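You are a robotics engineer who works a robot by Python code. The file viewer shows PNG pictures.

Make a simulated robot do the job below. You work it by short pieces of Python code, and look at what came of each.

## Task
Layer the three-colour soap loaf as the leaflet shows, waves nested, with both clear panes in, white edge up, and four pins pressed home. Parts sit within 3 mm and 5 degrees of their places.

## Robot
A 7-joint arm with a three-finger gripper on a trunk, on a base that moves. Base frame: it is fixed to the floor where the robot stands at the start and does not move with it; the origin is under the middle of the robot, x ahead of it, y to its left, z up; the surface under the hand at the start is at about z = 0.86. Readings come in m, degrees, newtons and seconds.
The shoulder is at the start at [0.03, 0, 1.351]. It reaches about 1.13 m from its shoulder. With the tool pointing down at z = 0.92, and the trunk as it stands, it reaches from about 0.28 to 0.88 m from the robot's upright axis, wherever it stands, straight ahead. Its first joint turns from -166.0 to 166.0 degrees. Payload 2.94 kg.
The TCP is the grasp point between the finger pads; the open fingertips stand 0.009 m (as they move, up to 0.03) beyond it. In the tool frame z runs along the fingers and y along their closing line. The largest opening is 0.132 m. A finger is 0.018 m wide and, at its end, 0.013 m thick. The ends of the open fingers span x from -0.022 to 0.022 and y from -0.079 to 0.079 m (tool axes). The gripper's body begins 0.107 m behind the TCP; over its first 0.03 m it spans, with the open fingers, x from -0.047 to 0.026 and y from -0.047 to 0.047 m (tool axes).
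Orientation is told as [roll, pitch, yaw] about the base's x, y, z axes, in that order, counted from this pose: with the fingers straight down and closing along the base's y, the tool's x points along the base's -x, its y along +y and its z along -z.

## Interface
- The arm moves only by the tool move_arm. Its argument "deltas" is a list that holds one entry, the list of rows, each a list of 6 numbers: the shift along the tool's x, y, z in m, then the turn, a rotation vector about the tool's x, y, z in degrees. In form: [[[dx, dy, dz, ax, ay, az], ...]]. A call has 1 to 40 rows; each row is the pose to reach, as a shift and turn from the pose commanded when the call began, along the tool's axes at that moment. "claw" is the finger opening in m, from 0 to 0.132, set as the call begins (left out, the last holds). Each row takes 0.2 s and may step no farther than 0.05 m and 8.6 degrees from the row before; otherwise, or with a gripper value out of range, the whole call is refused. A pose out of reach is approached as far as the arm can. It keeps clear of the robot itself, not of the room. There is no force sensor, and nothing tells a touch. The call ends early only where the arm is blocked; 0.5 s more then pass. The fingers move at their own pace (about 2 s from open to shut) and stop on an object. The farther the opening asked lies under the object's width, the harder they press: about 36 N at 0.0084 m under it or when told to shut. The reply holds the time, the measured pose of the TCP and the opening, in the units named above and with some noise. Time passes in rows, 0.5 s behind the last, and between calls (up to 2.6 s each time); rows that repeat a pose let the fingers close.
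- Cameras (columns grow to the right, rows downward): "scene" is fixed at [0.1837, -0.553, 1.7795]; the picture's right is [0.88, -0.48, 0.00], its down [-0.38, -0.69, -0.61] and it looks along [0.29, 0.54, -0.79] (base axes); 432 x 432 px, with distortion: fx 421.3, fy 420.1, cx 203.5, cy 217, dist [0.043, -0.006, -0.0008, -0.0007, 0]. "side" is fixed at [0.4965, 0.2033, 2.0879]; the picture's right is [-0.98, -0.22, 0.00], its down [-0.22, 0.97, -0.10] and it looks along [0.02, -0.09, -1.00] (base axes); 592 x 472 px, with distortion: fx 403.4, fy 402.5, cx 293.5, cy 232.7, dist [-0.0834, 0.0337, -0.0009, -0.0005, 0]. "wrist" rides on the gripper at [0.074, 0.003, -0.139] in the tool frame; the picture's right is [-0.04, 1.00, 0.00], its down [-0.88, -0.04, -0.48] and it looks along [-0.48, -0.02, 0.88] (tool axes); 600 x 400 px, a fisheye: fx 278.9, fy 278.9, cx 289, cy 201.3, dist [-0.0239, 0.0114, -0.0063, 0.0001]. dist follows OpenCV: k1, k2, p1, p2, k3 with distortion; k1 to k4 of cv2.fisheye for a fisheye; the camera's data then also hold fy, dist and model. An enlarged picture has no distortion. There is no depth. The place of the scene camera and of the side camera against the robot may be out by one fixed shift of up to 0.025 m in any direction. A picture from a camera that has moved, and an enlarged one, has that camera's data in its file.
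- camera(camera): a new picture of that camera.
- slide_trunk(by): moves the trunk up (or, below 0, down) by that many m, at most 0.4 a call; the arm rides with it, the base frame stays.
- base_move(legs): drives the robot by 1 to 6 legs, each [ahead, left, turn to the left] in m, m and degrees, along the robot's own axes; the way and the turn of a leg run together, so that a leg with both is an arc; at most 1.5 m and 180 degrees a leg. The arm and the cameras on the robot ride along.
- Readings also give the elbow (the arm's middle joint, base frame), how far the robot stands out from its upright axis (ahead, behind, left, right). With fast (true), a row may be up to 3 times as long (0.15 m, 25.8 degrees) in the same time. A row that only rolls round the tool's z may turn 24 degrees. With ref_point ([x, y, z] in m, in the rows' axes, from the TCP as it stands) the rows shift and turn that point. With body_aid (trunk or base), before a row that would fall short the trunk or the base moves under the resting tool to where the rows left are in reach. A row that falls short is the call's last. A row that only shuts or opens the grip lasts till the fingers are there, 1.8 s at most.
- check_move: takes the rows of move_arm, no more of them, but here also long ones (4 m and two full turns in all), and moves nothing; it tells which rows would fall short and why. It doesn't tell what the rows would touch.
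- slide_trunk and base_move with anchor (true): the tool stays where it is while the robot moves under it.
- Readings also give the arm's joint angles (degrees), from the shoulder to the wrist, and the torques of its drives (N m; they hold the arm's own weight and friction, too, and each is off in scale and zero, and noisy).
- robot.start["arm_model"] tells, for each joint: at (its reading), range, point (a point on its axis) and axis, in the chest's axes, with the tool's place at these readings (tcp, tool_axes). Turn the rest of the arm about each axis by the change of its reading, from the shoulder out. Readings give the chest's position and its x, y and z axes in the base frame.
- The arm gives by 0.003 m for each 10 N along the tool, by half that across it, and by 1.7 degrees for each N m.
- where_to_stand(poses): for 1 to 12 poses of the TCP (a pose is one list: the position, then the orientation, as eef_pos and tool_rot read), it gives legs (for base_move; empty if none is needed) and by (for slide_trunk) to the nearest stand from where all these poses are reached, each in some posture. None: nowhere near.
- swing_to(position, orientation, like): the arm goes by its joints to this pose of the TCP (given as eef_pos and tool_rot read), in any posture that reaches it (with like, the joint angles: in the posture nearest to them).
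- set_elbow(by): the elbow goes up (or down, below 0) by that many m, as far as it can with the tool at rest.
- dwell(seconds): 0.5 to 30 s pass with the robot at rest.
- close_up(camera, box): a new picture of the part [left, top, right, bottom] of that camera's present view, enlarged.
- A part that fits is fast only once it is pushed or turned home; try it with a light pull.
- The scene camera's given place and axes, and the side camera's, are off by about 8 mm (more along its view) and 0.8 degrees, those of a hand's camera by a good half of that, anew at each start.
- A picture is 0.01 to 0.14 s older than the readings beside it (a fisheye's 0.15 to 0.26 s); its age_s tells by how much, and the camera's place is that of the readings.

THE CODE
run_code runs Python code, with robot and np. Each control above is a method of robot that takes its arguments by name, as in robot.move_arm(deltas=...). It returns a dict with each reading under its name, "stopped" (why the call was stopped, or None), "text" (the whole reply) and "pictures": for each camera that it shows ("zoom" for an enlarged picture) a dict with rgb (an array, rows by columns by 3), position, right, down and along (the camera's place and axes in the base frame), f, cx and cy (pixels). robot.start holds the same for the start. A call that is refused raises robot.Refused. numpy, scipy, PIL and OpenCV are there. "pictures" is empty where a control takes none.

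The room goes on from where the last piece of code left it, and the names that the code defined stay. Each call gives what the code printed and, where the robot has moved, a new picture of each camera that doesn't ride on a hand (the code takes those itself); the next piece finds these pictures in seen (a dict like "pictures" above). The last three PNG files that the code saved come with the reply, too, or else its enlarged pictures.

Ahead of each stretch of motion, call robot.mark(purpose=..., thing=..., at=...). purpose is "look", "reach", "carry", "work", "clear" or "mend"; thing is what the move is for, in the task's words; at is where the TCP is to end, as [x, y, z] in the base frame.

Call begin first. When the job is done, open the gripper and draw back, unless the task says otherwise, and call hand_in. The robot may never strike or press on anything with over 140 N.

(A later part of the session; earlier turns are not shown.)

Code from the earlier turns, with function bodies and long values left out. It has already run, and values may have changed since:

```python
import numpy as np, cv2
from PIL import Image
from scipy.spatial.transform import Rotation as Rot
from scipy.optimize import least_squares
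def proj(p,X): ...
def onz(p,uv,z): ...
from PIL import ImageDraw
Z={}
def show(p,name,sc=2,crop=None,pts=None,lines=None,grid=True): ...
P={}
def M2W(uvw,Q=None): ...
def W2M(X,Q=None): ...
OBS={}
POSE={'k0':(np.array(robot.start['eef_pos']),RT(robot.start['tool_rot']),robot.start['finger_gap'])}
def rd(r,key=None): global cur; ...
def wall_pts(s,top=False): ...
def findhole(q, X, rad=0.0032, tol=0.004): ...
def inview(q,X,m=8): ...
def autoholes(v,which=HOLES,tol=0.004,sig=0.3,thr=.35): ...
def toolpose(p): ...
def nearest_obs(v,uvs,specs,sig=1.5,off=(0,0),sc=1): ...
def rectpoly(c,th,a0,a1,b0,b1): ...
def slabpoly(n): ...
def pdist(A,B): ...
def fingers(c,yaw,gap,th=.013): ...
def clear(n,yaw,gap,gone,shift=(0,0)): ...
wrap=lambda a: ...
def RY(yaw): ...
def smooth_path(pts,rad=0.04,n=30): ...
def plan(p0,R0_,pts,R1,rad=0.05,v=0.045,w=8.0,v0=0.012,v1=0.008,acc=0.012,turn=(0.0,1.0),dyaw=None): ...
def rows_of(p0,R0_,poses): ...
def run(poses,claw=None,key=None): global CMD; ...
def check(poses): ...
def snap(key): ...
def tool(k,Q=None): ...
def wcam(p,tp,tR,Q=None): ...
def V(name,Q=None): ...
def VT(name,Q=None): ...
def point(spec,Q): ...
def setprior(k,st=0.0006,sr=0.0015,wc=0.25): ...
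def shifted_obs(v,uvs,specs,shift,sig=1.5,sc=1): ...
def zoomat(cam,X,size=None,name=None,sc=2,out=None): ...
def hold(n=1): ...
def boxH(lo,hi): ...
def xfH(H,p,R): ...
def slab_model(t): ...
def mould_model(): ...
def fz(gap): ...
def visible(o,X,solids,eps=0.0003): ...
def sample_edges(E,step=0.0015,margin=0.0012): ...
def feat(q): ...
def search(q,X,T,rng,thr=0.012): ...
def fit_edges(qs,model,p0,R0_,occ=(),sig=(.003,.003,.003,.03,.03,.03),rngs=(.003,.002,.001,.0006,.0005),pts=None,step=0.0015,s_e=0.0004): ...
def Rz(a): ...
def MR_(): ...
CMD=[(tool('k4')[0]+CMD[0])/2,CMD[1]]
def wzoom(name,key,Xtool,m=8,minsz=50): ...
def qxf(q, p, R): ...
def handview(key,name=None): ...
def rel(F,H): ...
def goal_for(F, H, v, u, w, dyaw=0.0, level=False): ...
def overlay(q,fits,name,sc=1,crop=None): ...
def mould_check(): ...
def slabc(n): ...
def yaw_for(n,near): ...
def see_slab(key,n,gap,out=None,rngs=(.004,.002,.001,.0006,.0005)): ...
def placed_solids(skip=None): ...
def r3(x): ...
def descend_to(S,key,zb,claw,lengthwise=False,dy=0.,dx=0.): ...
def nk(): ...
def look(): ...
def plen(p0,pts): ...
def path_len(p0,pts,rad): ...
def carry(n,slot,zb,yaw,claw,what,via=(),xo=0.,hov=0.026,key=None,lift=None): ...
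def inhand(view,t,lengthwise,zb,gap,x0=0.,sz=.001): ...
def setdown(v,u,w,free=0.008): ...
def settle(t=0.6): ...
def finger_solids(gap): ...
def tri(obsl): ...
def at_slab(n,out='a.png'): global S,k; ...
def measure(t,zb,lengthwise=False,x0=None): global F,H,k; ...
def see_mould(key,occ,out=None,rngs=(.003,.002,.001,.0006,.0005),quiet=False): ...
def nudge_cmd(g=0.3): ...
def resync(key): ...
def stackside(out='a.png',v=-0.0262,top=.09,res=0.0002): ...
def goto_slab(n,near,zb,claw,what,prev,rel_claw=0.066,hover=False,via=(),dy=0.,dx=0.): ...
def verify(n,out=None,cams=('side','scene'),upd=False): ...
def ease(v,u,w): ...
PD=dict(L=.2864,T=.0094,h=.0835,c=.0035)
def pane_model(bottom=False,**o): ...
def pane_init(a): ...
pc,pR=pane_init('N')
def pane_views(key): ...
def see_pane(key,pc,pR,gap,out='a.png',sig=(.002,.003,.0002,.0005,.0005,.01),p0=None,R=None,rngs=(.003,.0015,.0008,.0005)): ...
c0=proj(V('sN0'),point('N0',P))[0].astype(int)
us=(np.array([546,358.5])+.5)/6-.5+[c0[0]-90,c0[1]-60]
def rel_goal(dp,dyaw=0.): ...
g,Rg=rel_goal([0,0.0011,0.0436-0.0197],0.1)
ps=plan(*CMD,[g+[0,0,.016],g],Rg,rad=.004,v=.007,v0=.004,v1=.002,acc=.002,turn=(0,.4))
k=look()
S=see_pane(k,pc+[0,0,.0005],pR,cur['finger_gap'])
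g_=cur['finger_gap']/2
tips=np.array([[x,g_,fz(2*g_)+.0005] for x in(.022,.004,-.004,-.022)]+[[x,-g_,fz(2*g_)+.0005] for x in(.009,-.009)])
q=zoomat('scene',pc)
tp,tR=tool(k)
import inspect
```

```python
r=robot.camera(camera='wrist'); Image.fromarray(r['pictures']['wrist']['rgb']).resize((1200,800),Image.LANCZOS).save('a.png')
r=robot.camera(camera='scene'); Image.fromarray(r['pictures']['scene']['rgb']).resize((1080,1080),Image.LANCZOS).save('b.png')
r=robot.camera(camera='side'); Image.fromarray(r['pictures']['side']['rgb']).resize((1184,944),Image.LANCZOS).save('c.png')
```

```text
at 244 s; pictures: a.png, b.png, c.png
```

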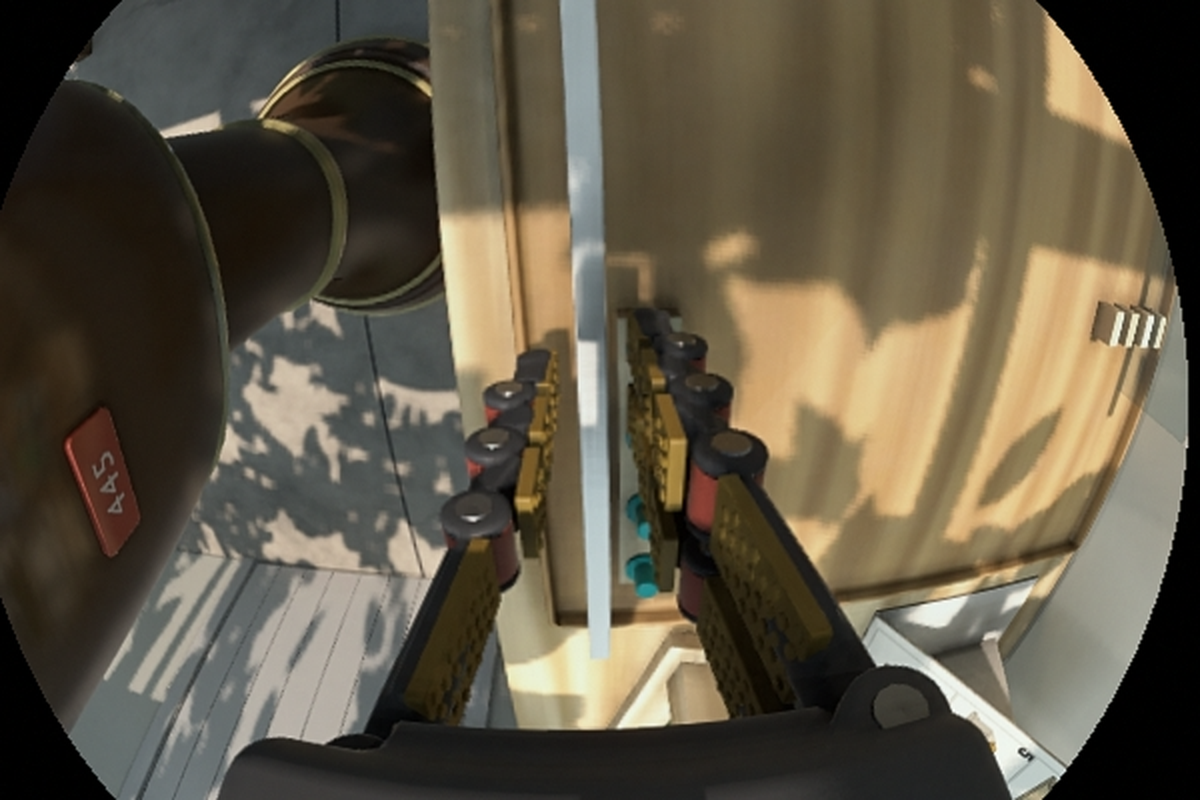

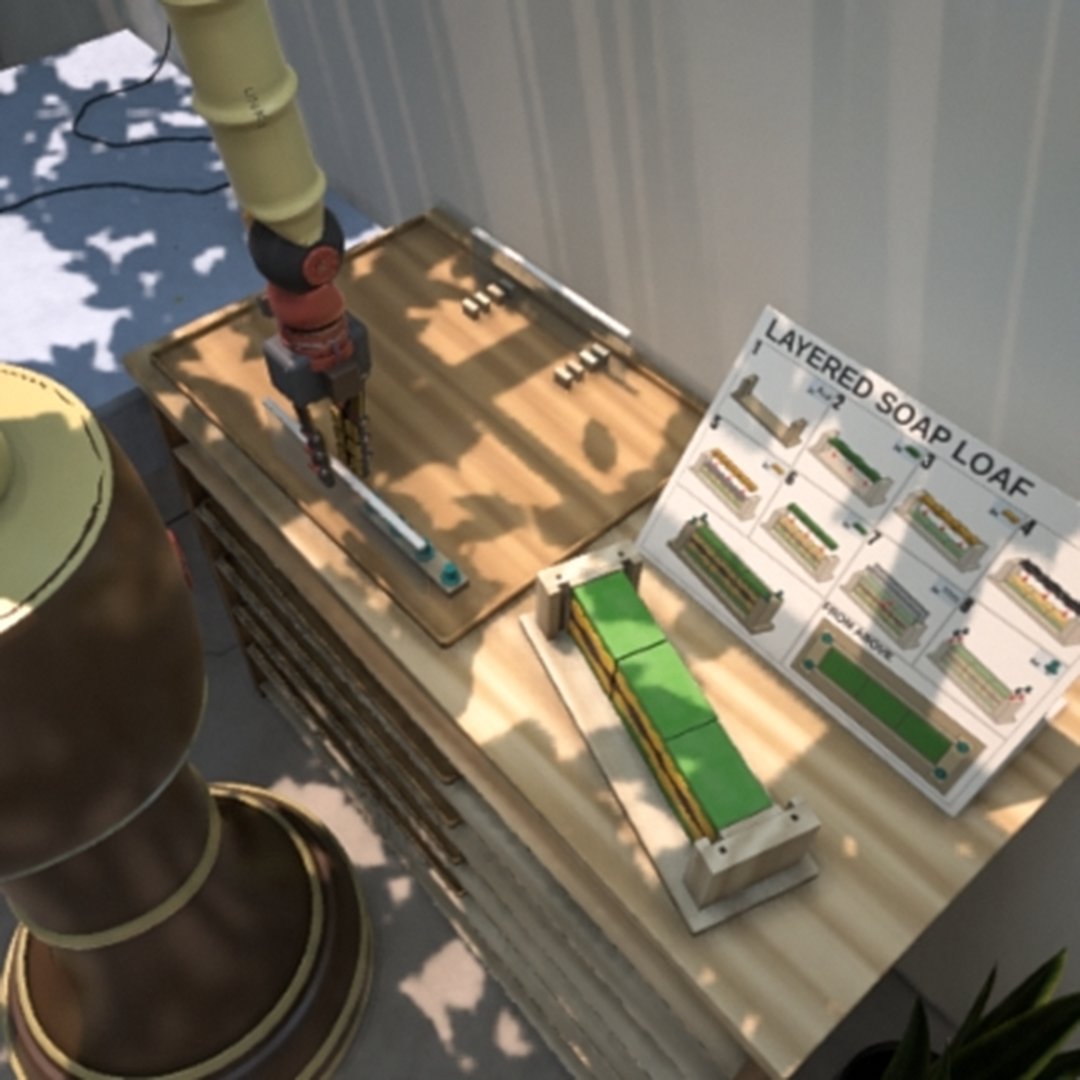

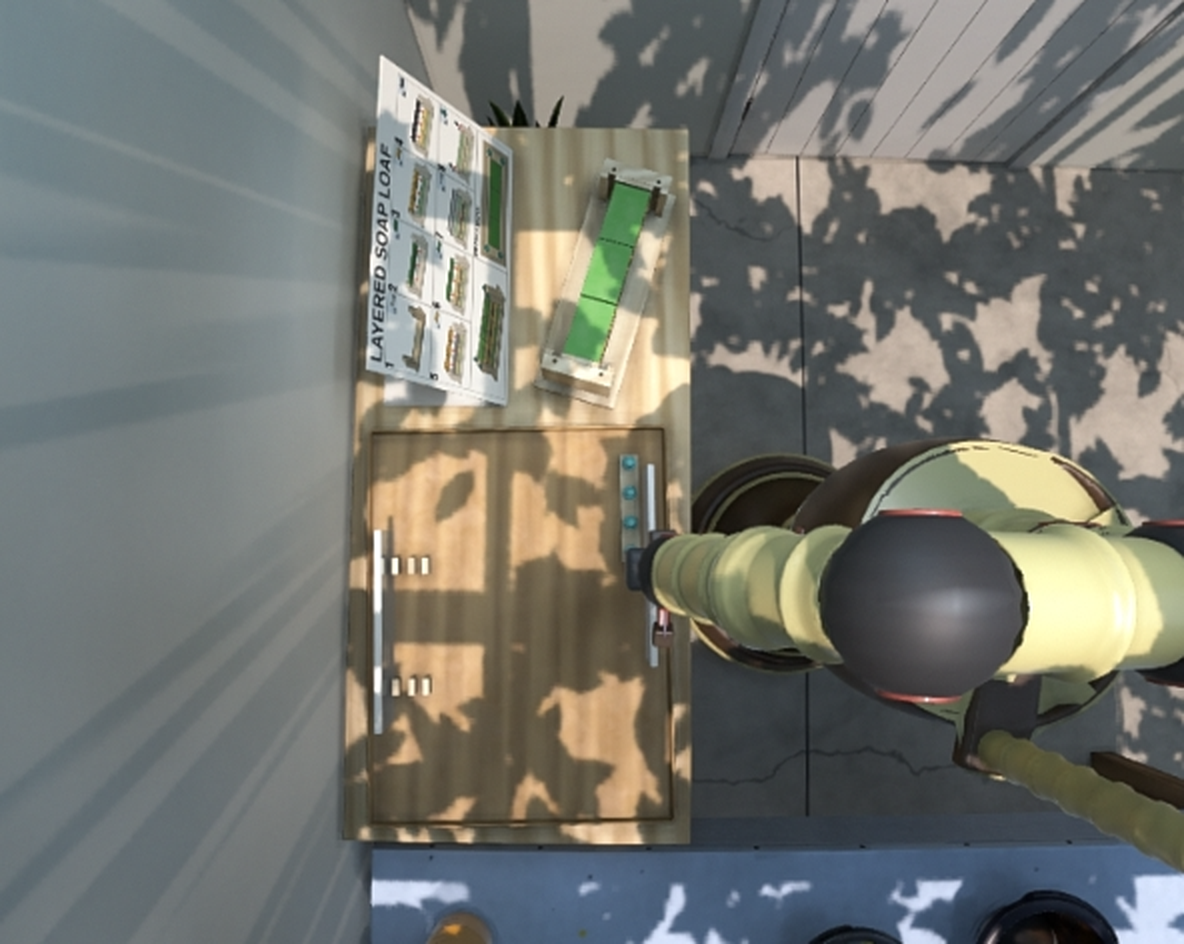

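```python
gN=M2W([0,-0.0348,0.0835+0.0201+0.008])[0]
robot.mark(purpose='carry',thing='clear pane',at=[float(x) for x in gN])
run(hold(1),claw=0.0)
settle(.5); k=look()
S=see_pane(k,pc,pR,cur['finger_gap'],'a.png')
```

```text
t 244.7 pos [0.3921, 0.2232, 0.97] rot [-0.3, -0.1, -77.2] gap 0.0095 stop None j [-10.3, 13.7, 47.8, 110.9, -0.4, 7.7, 87.7]
   rows 1 reading-cmd mm [ 0.2 -0.8  2.1] deg [-0.14  0.17  0.06]
t 245.2 pos [0.3921, 0.2232, 0.97] rot [-0.3, 0.0, -77.1] gap 0.0095 stop None j [-10.3, 13.7, 47.8, 110.9, -0.4, 7.7, 87.7]
   cam-cmd mm [ 1.4 -1.5  1.4] deg [-0.15  0.23  0.1 ] age 0.229
pane in tool [ 1.    0.16 22.43] d [-0.   -0.26  0.02] yaw 0.09 pitch -0.04 n 578 inl 0.50
at 245 s; pictures: scene, side, a.png
```

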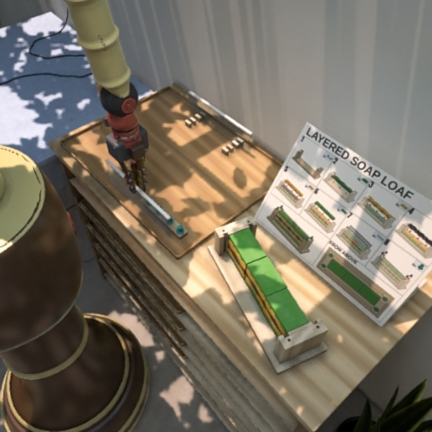

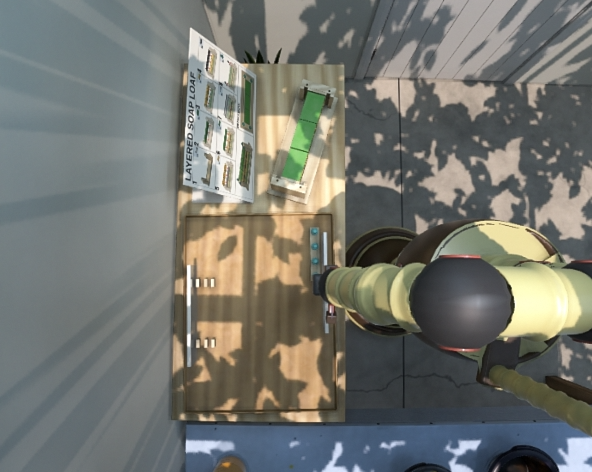

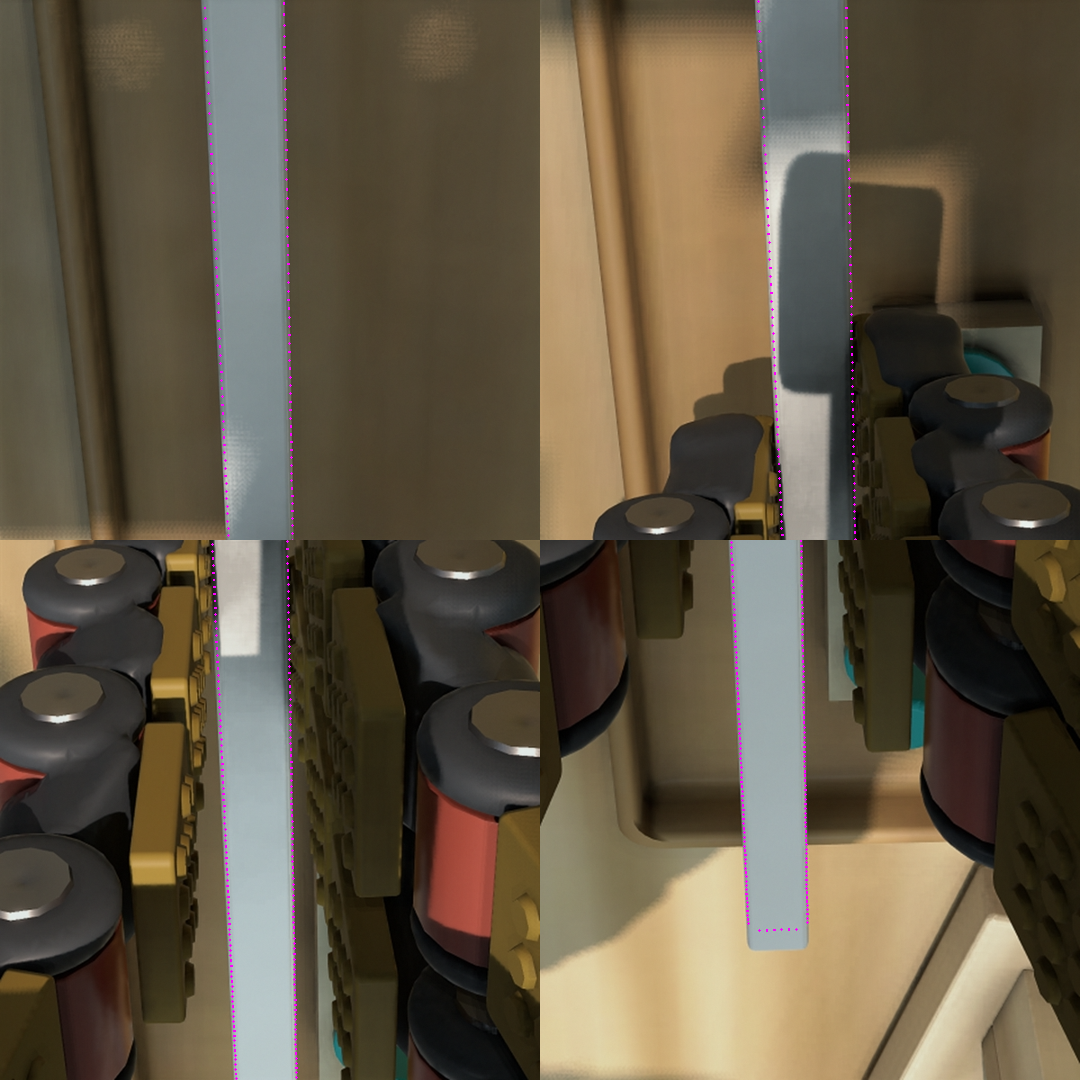

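```python
print(cur['text'])
tp,tR=tool(k)
def pane_ends(pc,pR,L=PD['L']): return [pc+pR@np.array([s*L/2,0,0]) for s in(-1,1)]
ims=[]
for cam in('scene','side'):
    row=[]
    for i,X in enumerate(pane_ends(pc,pR)+[pc]):
        q=zoomat(cam,X,size=(40,40),name=f'pn_{cam}{i}')
        E,Sd=pane_model(); pts=proj(q,pc+E[:4,0]@pR.T)
        im=show(q,None,440/q['rgb'].shape[0],lines=[proj(q,pc+e@pR.T) for e in E[:4]])
        row.append(np.array(im.resize((440,440))))
    ims.append(np.hstack(row))
Image.fromarray(np.vstack(ims)).save('a.png')
```

```text
t: 245.2
eef_pos: [0.3921, 0.2232, 0.97]
tool_rot: [-0.3, 0.0, -77.1]
finger_gap: 0.0095
joint angles: [-10.3, 13.7, 47.8, 110.9, -0.4, 7.7, 87.7]
joint torques: [-0.07, -28.63, -19.01, -4.95, -0.06, -0.25, 0.01]
elbow: [0.2951, 0.2068, 1.6405]
trunk travel left (down, up): [-0.415, 0.125]
robot x, y, heading: [-0.0022, 0.1522, -0.1]
stands out: [0.446, 0.27, 0.276, 0.27]
chest position: [0.0044, 0.1608, 1.3538]
chest axes: [[1.0, -0.0028, -0.0039], [0.0028, 1.0, -0.0015], [0.0039, 0.0015, 1.0]]
at 245 s; pictures: a.png
```

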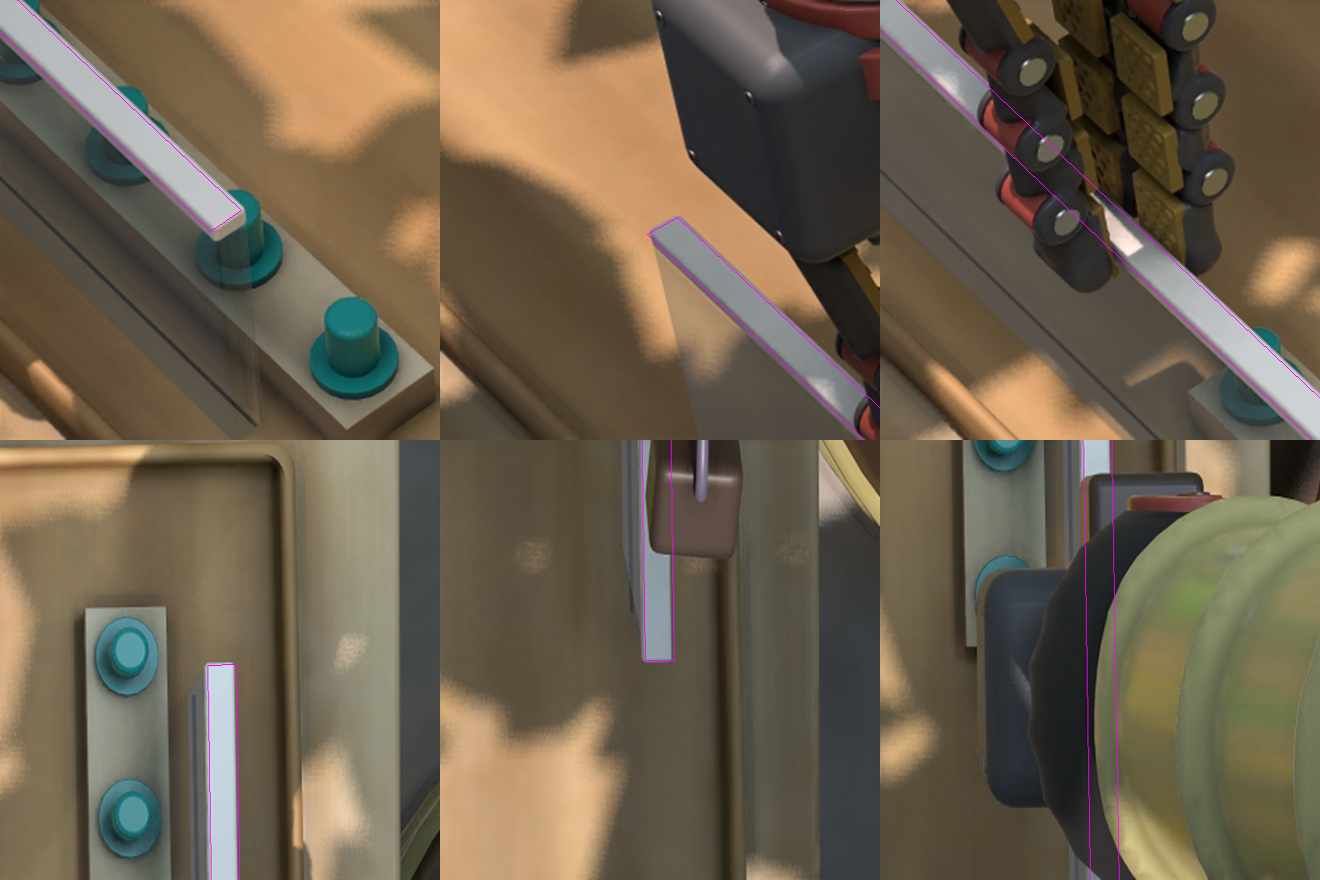

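```python
yawM=np.degrees(P['ma'])-90; Rg=RY(yawM)
g=M2W([0,-0.0348,P['H']+0.006+0.0835+0.0224])[0]-Rg@np.array([0,0.00016,0])
print(g,yawM)
p0=CMD[0].copy()
pts=[np.array([p0[0],p0[1],1.105]),np.array([g[0],g[1],1.105]),g]
ps=plan(*CMD,pts,Rg,rad=.05,v=.04,v0=.004,v1=.003,acc=.006,turn=(.2,.8))
print(len(ps)); 
for p,R in ps: print(np.round(p,3), end=' ')
check(ps)
```

```text
[ 0.5085 -0.1785  1.0732] -94.37125738046973
20
[0.392 0.224 0.975] [0.392 0.224 0.987] [0.392 0.224 1.005] [0.392 0.224 1.029] [0.392 0.224 1.058] [0.395 0.214 1.091] [0.405 0.18  1.105] [0.415 0.143 1.105] [0.426 0.106 1.105] [0.437 0.068 1.105] [0.448 0.031 1.105] [ 0.459 -0.006  1.105] [ 0.469 -0.044  1.105] [ 0.48  -0.081  1.105] [ 0.49  -0.113  1.105] [ 0.497 -0.141  1.105] [ 0.504 -0.162  1.1  ] [ 0.507 -0.175  1.09 ] [ 0.508 -0.178  1.079] [ 0.508 -0.178  1.073] every row is in reach
at 245 s; pictures: scene, side
```

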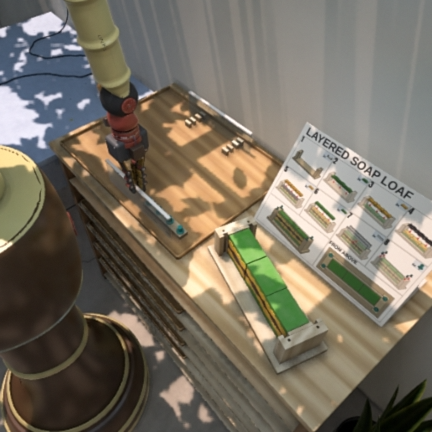

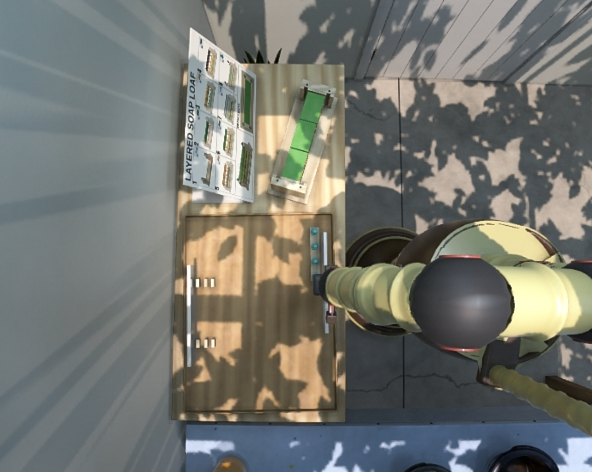

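```python
run(ps); settle(.5); k=look(); print(cur['text'])
tp,tR=tool(k)
S=see_pane(k,None,None,cur['finger_gap'],'a.png',p0=S['p'],R=S['R'])
pc=tp+tR@S['p']; pR=tR@S['R']; print(W2M(pc)*1000)
def pane_look(pc,pR,out='b.png',size=(72,72),lines=True):
    ims=[]; qs={}
    for cam in('scene','side'):
        row=[]
        for i,X in enumerate(pane_ends(pc,pR)):
            X=X-[0,0,0.06]
            q=zoomat(cam,X,size=size,name=f'pn_{cam}{i}'); qs[cam,i]=q
            E,Sd=pane_model(True)
            im=show(q,None,640/q['rgb'].shape[0],lines=[proj(q,pc+e@pR.T) for e in np.r_[E[:4],E[8:]]] if lines else None)
            row.append(np.array(im.resize((640,640))))
        ims.append(np.hstack(row))
    Image.fromarray(np.vstack(ims)).save(out); return qs
qs=pane_look(pc,pR,'b.png'); qs=pane_look(pc,pR,'c.png',lines=False)
```

```text
t 250.3 pos [0.5086, -0.1794, 1.0736] rot [0.1, 0.1, -94.3] gap 0.0095 stop None j [35.2, 24.1, 30.9, 88.4, 0.2, 36.3, 59.0]
   rows 20 reading-cmd mm [ 0.1 -0.9  0.4] deg [ 0.09 -0.11  0.07]
t 250.8 pos [0.5086, -0.1795, 1.0734] rot [0.1, 0.1, -94.3] gap 0.0095 stop None j [35.2, 24.2, 30.8, 88.3, 0.2, 36.3, 58.9]
   cam-cmd mm [ 0.8 -0.5  2. ] deg [ 0.1   0.02 -0.12] age 0.21
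t: 250.8
eef_pos: [0.5086, -0.1795, 1.0734]
tool_rot: [0.1, 0.1, -94.3]
finger_gap: 0.0095
joint angles: [35.2, 24.2, 30.8, 88.3, 0.2, 36.3, 58.9]
joint torques: [-0.32, -41.98, -26.5, -11.32, -0.06, -0.25, 0.04]
elbow: [0.2718, -0.0166, 1.6534]
trunk travel left (down, up): [-0.415, 0.125]
robot x, y, heading: [-0.0022, 0.1522, -0.1]
stands out: [0.576, 0.27, 0.27, 0.4]
chest position: [0.0061, 0.1556, 1.3551]
chest axes: [[1.0, -0.0028, -0.0047], [0.0028, 1.0, 0.002], [0.0047, -0.002, 1.0]]
pane in tool [ 1.   -0.07 22.4 ] d [0.   0.23 0.03] yaw 0.15 pitch -0.04 n 578 inl 0.69
[[  0.2789 -34.5189 175.8579]]
at 251 s; pictures: scene, side, a.png, b.png, c.png
```

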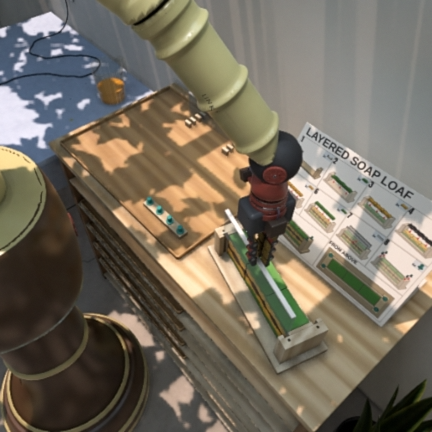

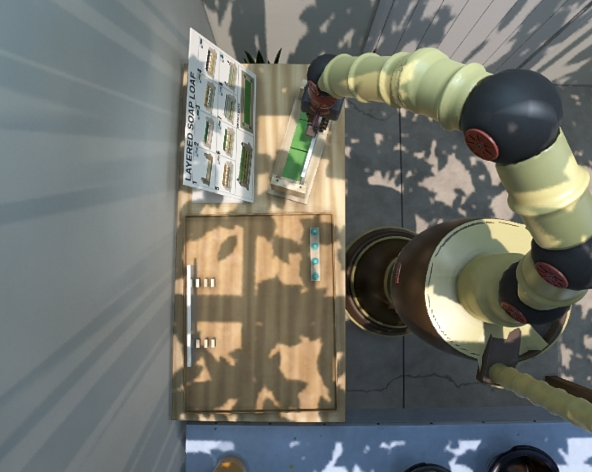

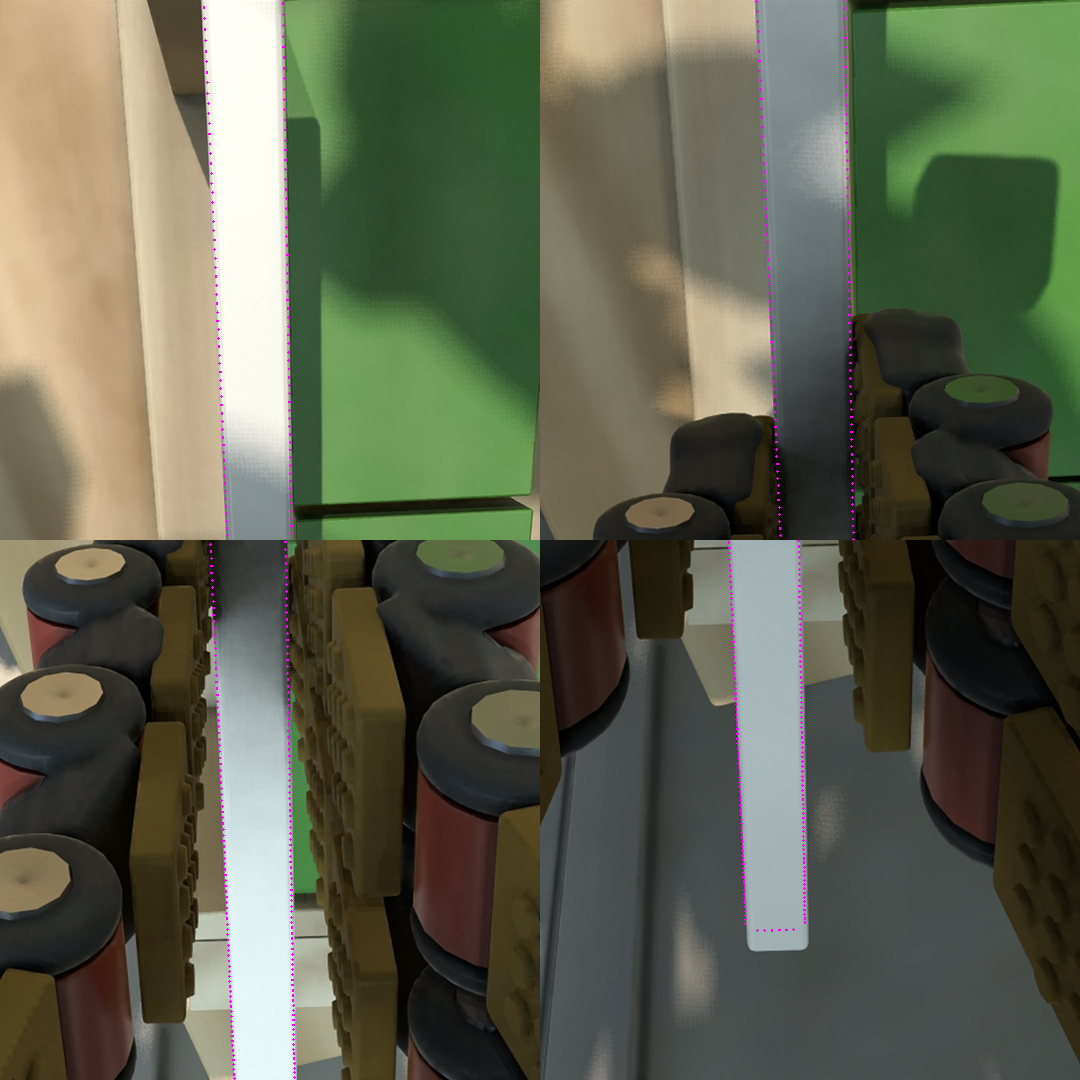

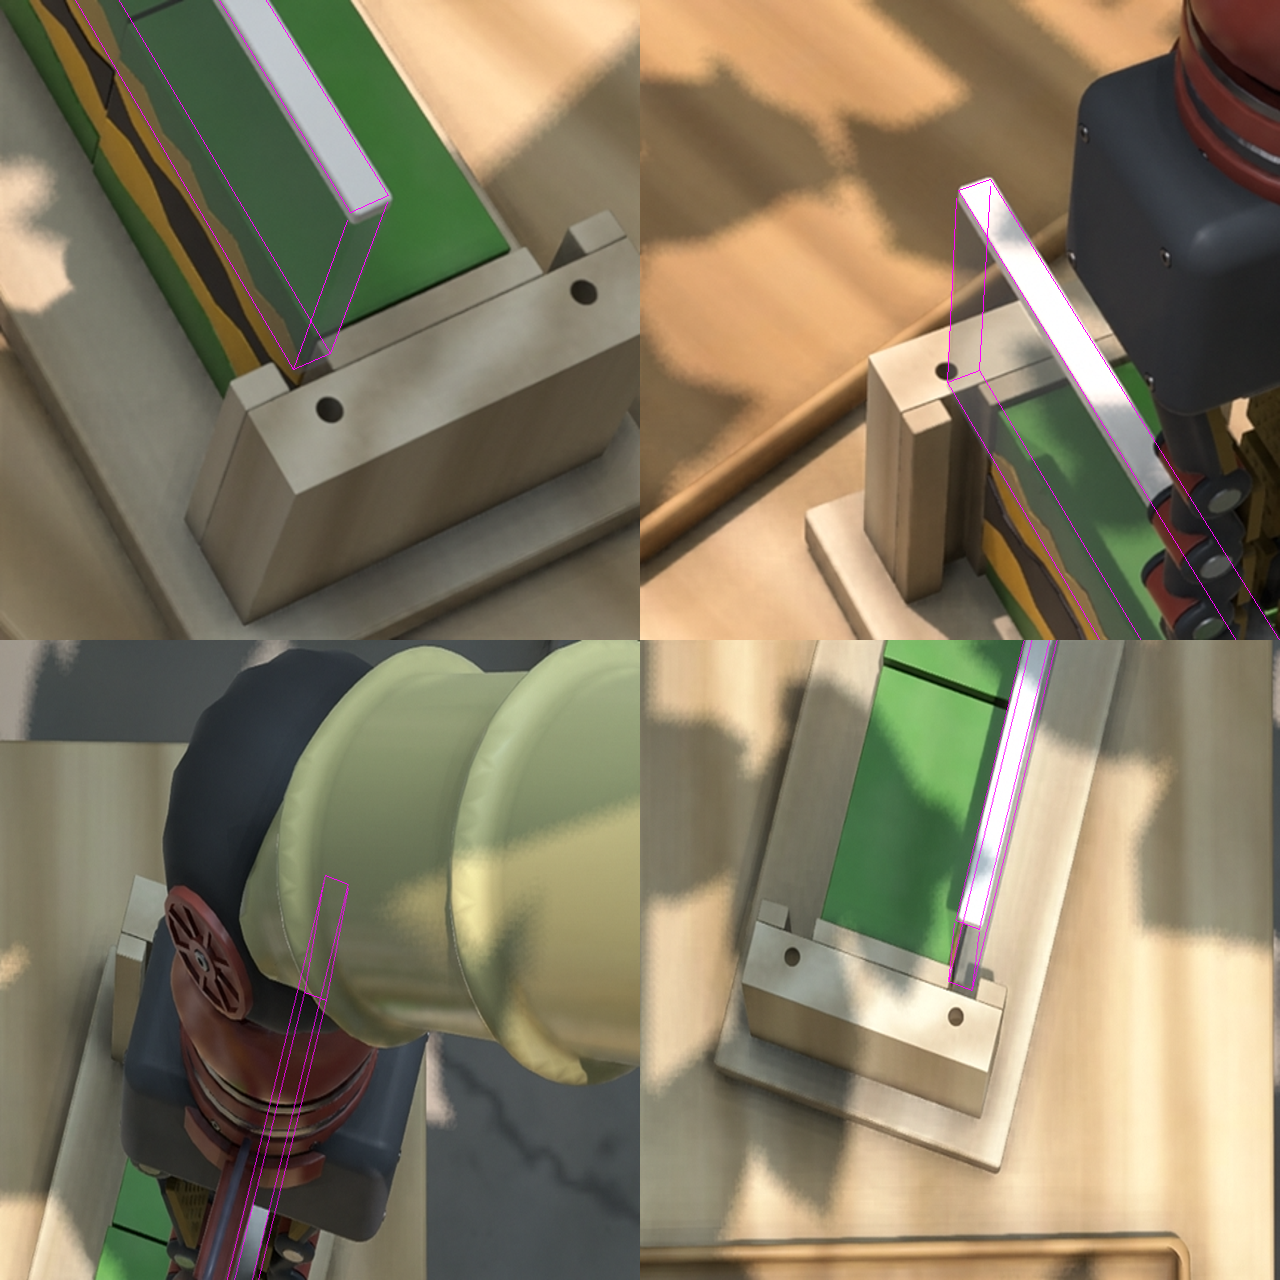

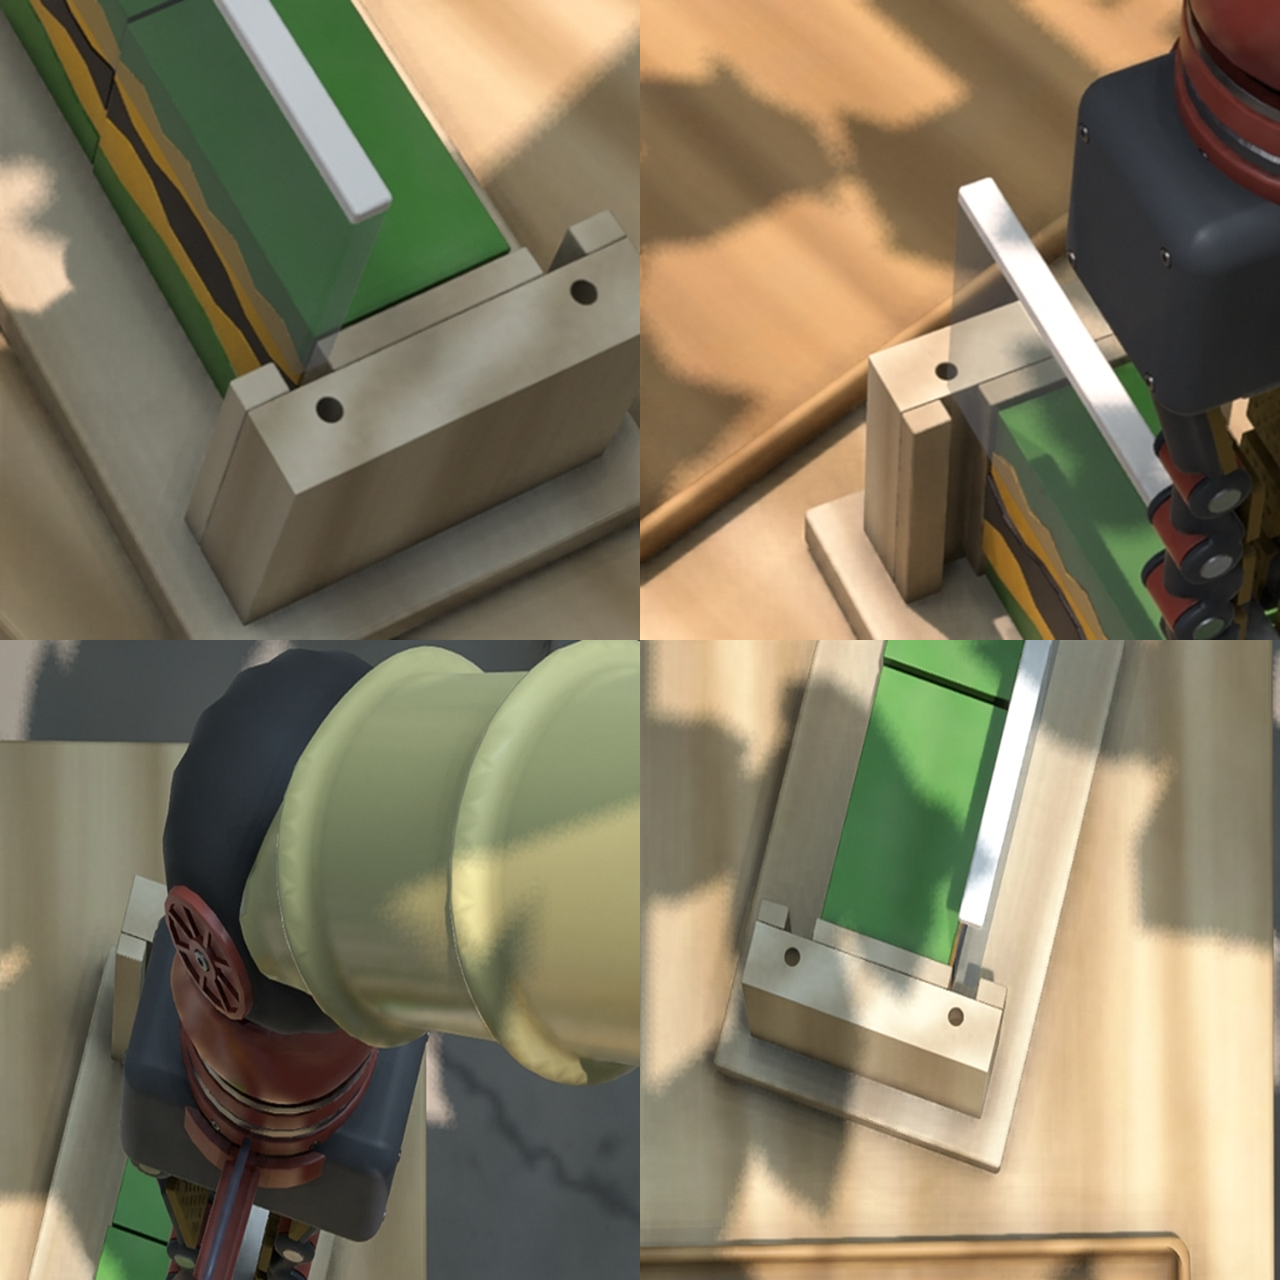

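```python
mould_check()
def avgzoom(cam,X,size,name,n=6):
    acc=None
    for i in range(n):
        q=zoomat(cam,X,size=size,name=name); a=q['rgb'].astype(np.float32); acc=a if acc is None else acc+a
    Z[name]['rgb']=np.clip(acc/n+.5,0,255).astype(np.uint8); return V(name)
def corners(pc,pR,out='a.png',lines=True,hw=.016,cams=(('scene',0),('scene',1),('side',1)),dz=-.0835):
    ims=[]; E,Sd=pane_model(True); mE=mould_model()[0]; mp=M2W([0,0,0])[0]
    for cam,i in cams:
        q=V(f'pn_{cam}{i}'); X=pane_ends(pc,pR)[i]+[0,0,dz]; u=proj(q,X)[0]; s=q['f']/((X-q['position'])@q['along']); h=int(hw*s)
        crop=[int(u[0]-h),int(u[1]-h),int(u[0]+h),int(u[1]+h)]; sc=440/(crop[2]-crop[0])
        a=np.array(show(q,None,sc,crop).resize((440,440))).astype(np.float32); lo,hi=np.percentile(a,[1,99]); a=np.clip((a-lo)/(hi-lo),0,1)**.8*255
        im=Image.fromarray(a.astype(np.uint8)); d=ImageDraw.Draw(im); T=lambda u:((u[0]-crop[0]+.5)*sc-.5,(u[1]-crop[1]+.5)*sc-.5)
        for e in np.r_[E[:4],E[8:]]: d.line([T(x) for x in proj(q,pc+e@pR.T)],fill=(255,0,255))
        for e in mE:
            if e[0,2]>0 and e[1,2]>0: d.line([T(x) for x in proj(q,mp+e@MR_().T)],fill=(0,255,255))
        ims.append(np.vstack([a.astype(np.uint8),np.array(im)]))
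    Image.fromarray(np.hstack(ims)).save(out)
for cam,i in (('scene',0),('scene',1),('side',1)):
    avgzoom(cam,pane_ends(pc,pR)[i]-[0,0,.045],(56,56),f'pn_{cam}{i}')
print(Z['pn_scene0']['rgb'].shape)
corners(pc,pR,'a.png'); corners(pc,pR,'b.png',dz=0)
```

```text
mould check [('-Lh,Wh,H', [0.05, -0.0], 1.16), ('-Lh,-Wh,H', [0.06, -0.01], 1.3), ('Lh,Wh,H', [3.86, 4.28], 0.01), ('Lh,-Wh,H', [-0.04, 0.11], 1.14)]
(432, 432, 3)
at 251 s; pictures: a.png, b.png
```

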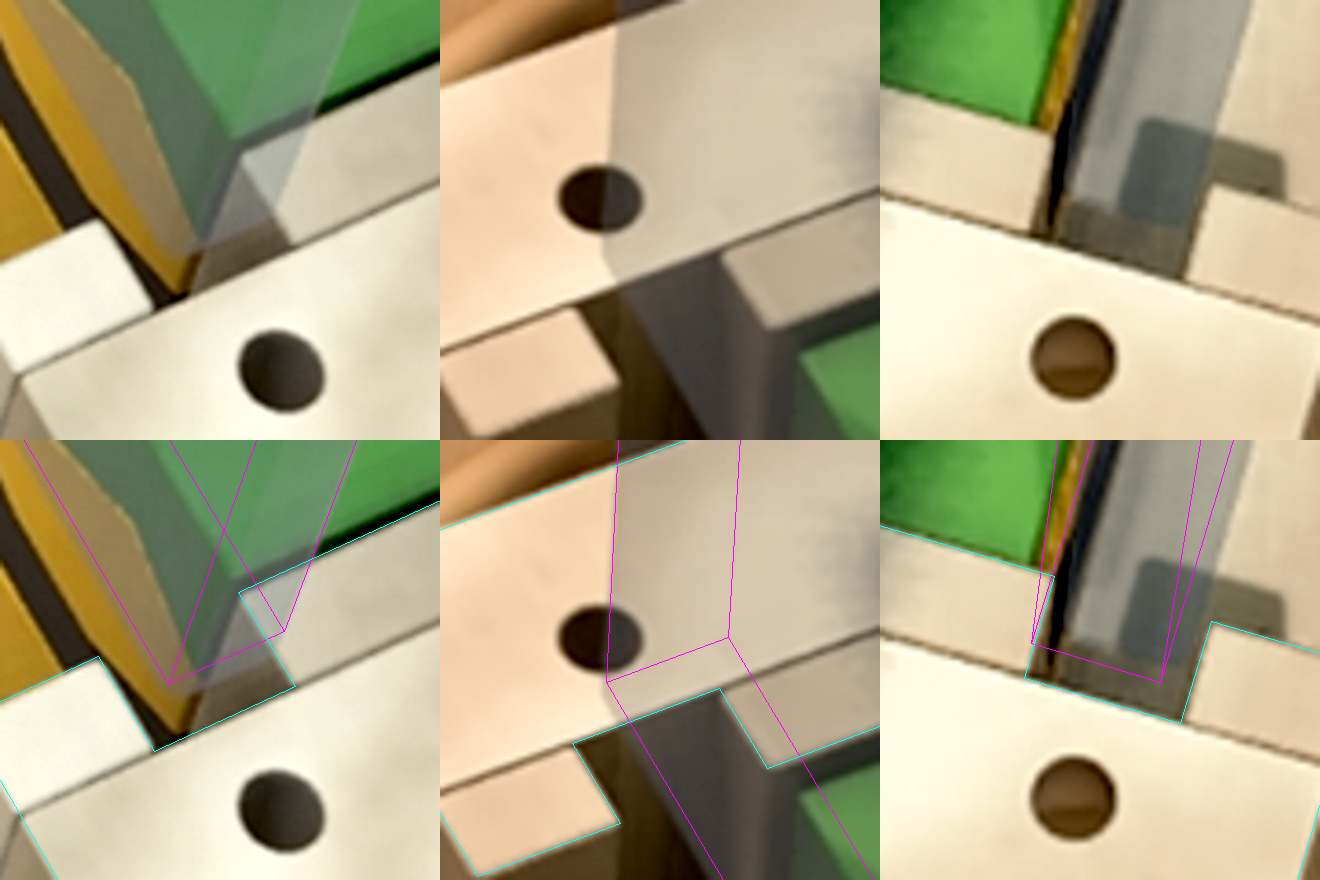

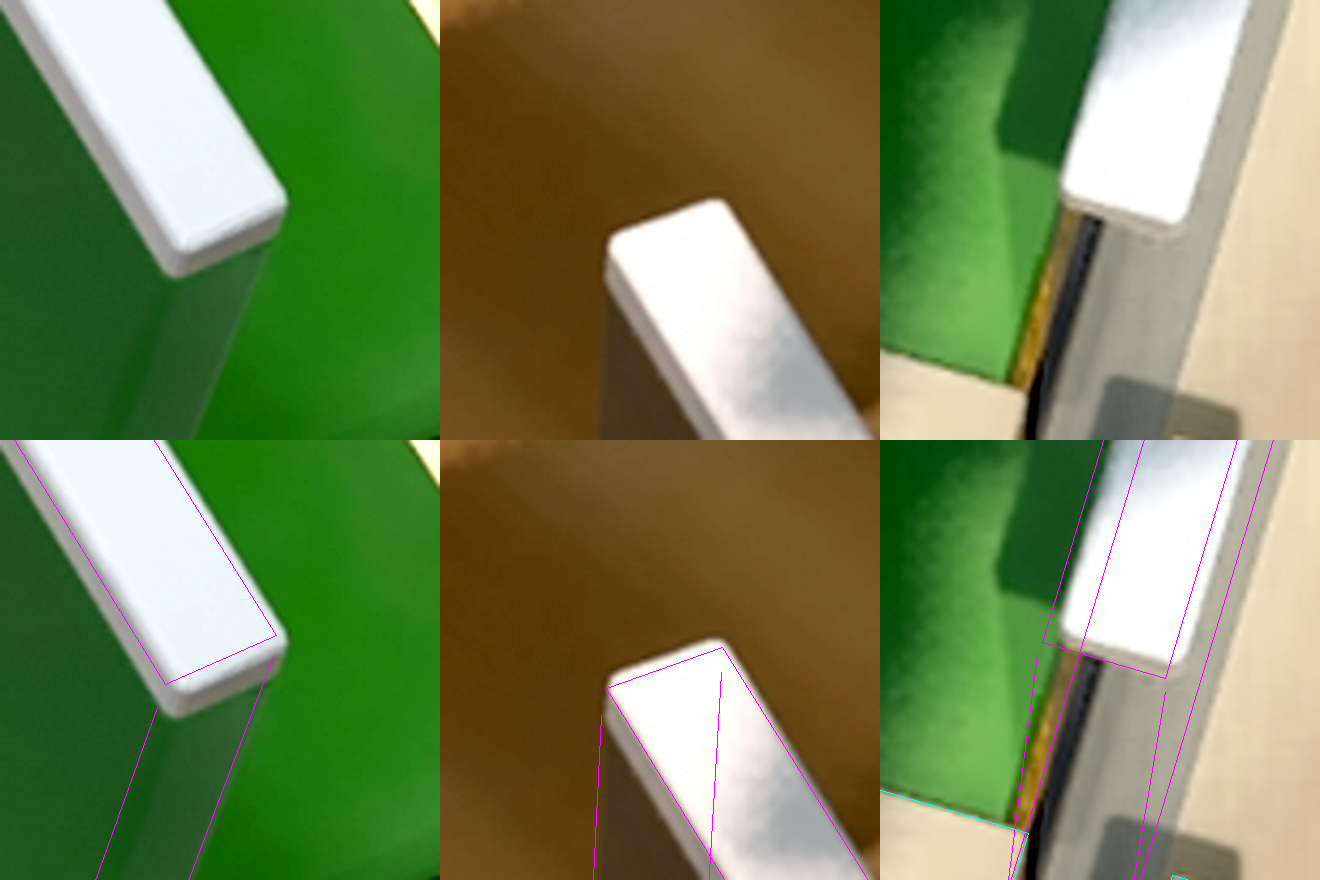

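```python
PQ=dict(L=.2864,T=.0097,c=.0035,h=.0845,Lg=.2860,Tg=.0093,r=.0007)
def box_sil(lo,hi,r,o,step=.0012):
    # silhouette sample points of a rounded box seen from o (local frame): returns (edge id spec), params
    out=[]
    for ax in range(3):
        a,b=[i for i in range(3) if i!=ax]
        for sa in(0,1):
            for sb in(0,1):
                fa=(o[a]>hi[a]) if sa else (o[a]<lo[a]); fb=(o[b]>hi[b]) if sb else (o[b]<lo[b])
                if fa!=fb:
                    l=hi[ax]-lo[ax]-2*r-.001
                    if l<.001: continue
                    n=max(2,int(l/step))
                    for s in (np.arange(n)+.5)/n: out.append((ax,a,sa,b,sb,s))
    return np.array(out)
def sil_pts(sp,lo,hi,r,o):
    n=len(sp); X=np.zeros((n,3)); T=np.zeros((n,3)); N=np.zeros((n,3)); i=np.arange(n); ax,a,sa,b,sb=[sp[:,j].astype(int) for j in range(5)]; s=sp[:,5]
    lo=np.array(lo)+r; hi=np.array(hi)-r
    X[i,ax]=lo[ax]+.0005+s*(hi[ax]-lo[ax]-.001); X[i,a]=np.where(sa,hi[a],lo[a]); X[i,b]=np.where(sb,hi[b],lo[b]); T[i,ax]=1; N[i,a]=2*sa-1; N[i,b]=2*sb-1
    m=np.cross(T,X-o); m/=np.linalg.norm(m,axis=1)[:,None]; m*=np.sign((m*N).sum(1))[:,None]
    return X+m*r,T
def pboxes(d): return [([-d['L']/2,-d['T']/2,-d['c']],[d['L']/2,d['T']/2,0]),([-d['Lg']/2,-d['Tg']/2,-d['h']],[d['Lg']/2,d['Tg']/2,-d['c']+.0007])]
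def fit_pane(qs,p0,R0,occ,sig=(.003,.003,.003,.01,.002,.01),free={},rngs=(.002,.0012,.0008,.0006),out='a.png',glass=True,s_e=.0008):
    keys=list(free); sg=np.r_[sig,[free[a] for a in keys]]; x=np.zeros(len(sg))
    def st(x): return p0+R0@x[:3],R0@Rot.from_rotvec(x[3:6]).as_matrix(),{**PQ,**{a:PQ[a]+x[6+i] for i,a in enumerate(keys)}}
    for rng in rngs:
        p,R,d=st(x); D=[]; B=pboxes(d)
        for q in qs:
            o=R.T@(q['position']-p)
            for bi in range(2 if glass else 1):
                sp=box_sil(*B[bi],d['r'],o); X,T=sil_pts(sp,*B[bi],d['r'],o); Xw=p+X@R.T
                v=visible(q['position'],Xw,list(occ)+([xfH(boxH(np.array(B[0][0])-.001,np.array(B[0][1])+.001),p,R)] if bi else []))
                if bi: v&=X[:,2]<-d['c']-.002
                if not v.any(): continue
                sp=sp[v]; u,n,m,ok,b=search(q,Xw[v],T[v]@R.T,rng,thr=.006 if bi else .012); D.append((q,bi,sp[ok],u[ok],n[ok],m[ok]))
        def er(x):
            p,R,d=st(x); B=pboxes(d); e=[]
            for q,bi,sp,u,n,m in D:
                if len(sp): X,_=sil_pts(sp,*B[bi],d['r'],R.T@(q['position']-p)); e.append(((proj(q,p+X@R.T)-u)*n).sum(1)*m)
            return np.concatenate(e)
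        wt=np.concatenate([np.where((sp[:,0]==1),2.,1.) for q,bi,sp,u,n,m in D if len(sp)])
        def res(x):
            e=er(x); sc=rng/4; return np.r_[wt*np.sign(e)*sc*np.sqrt(np.log1p((e/sc)**2))/s_e,x/sg]
        s=least_squares(res,x,x_scale=sg); x=s.x
    p,R,d=st(x); e=er(x); sd=np.sqrt(np.diag(np.linalg.inv(s.jac.T@s.jac)))
    print('fit n',len(e),'inl %.2f'%(np.abs(e)<.00025).mean(),'sd',np.round(sd*1000,2),{a:round(d[a]*1000,2) for a in keys})
    ims=[]; B=pboxes(d)
    for q in qs:
        sc=640/q['rgb'].shape[0]; im=show(q,None,sc); dr=ImageDraw.Draw(im)
        for qq,bi,sp,u,n,m in D:
            if qq is q and len(sp):
                X,_=sil_pts(sp,*B[bi],d['r'],R.T@(q['position']-p)); uu=proj(q,p+X@R.T); ee=np.abs(((uu-u)*n).sum(1)*m)
                for a,e_ in zip(uu,ee): a=(a+.5)*sc-.5; dr.ellipse([a[0]-1,a[1]-1,a[0]+1,a[1]+1],fill=(255,0,255) if e_<.00025 else (255,0,0))
        ims.append(np.array(im.resize((640,640))))
    while len(ims)<4: ims.append(ims[0]*0)
    if out: Image.fromarray(np.vstack([np.hstack(ims[:2]),np.hstack(ims[2:4])])).save(out)
    return p,R,d
def pane_report(p,R,d=None):
    d=d or PQ
    for z,nm in((0,'top'),(-d['h'],'bot')):
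        e=W2M([p+R@np.array([s*d['L']/2,0,z]) for s in(-1,1)])*1000; e=e[np.argsort(e[:,0])]; print(nm,'-u end',np.round(e[0],2),' +u end',np.round(e[1],2),' mid',np.round(e.mean(0),2))
def occ_world(k):
    tp,tR=tool(k); mp=M2W([0,0,0])[0]
    return [xfH(h,tp,tR) for h in finger_solids(POSE[k][2])+[boxH([-.026,-.03,-.11],[.026,.03,.031]),boxH([-.06,-.06,-.40],[.06,.06,-.10]),boxH([.02,-.02,-.2],[.1,.02,-.12])]]+[xfH(h,mp,MR_()) for h in mould_model()[1]+placed_solids()]
qs=[V('pn_scene0'),V('pn_scene1'),V('pn_side1')]
avgzoom('scene',pc+pR@np.array([-.06,0,-.04]),(56,56),'pn_scene2'); qs.append(V('pn_scene2'))
p1=pc+np.array([-.001,0,.002])
pp,RR,dd=fit_pane(qs,p1,pR,occ_world(k),free=dict(L=.001,T=.0005,c=.001,h=.003,Lg=.001,Tg=.0005,r=.0003)); pane_report(pp,RR,dd)
print('in tool',np.round(tR.T@(pp-tp)*1000,2))
```

```text
fit n 888 inl 0.88 sd [0.12 0.14 0.53 2.22 1.7  0.84 0.47 0.19 0.58 0.56 0.33 0.23 0.25] {'L': np.float64(285.59), 'T': np.float64(9.68), 'c': np.float64(5.1), 'h': np.float64(85.59), 'Lg': np.float64(287.02), 'Tg': np.float64(9.29), 'r': np.float64(0.56)}
top -u end [-143.84  -35.47  178.43]  +u end [141.74 -34.92 179.  ]  mid [ -1.05 -35.2  178.71]
bot -u end [-143.67  -35.74   92.84]  +u end [141.92 -35.19  93.41]  mid [ -0.88 -35.47  93.13]
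in tool [-0.33 -0.74 19.55]
at 251 s; pictures: a.png
```

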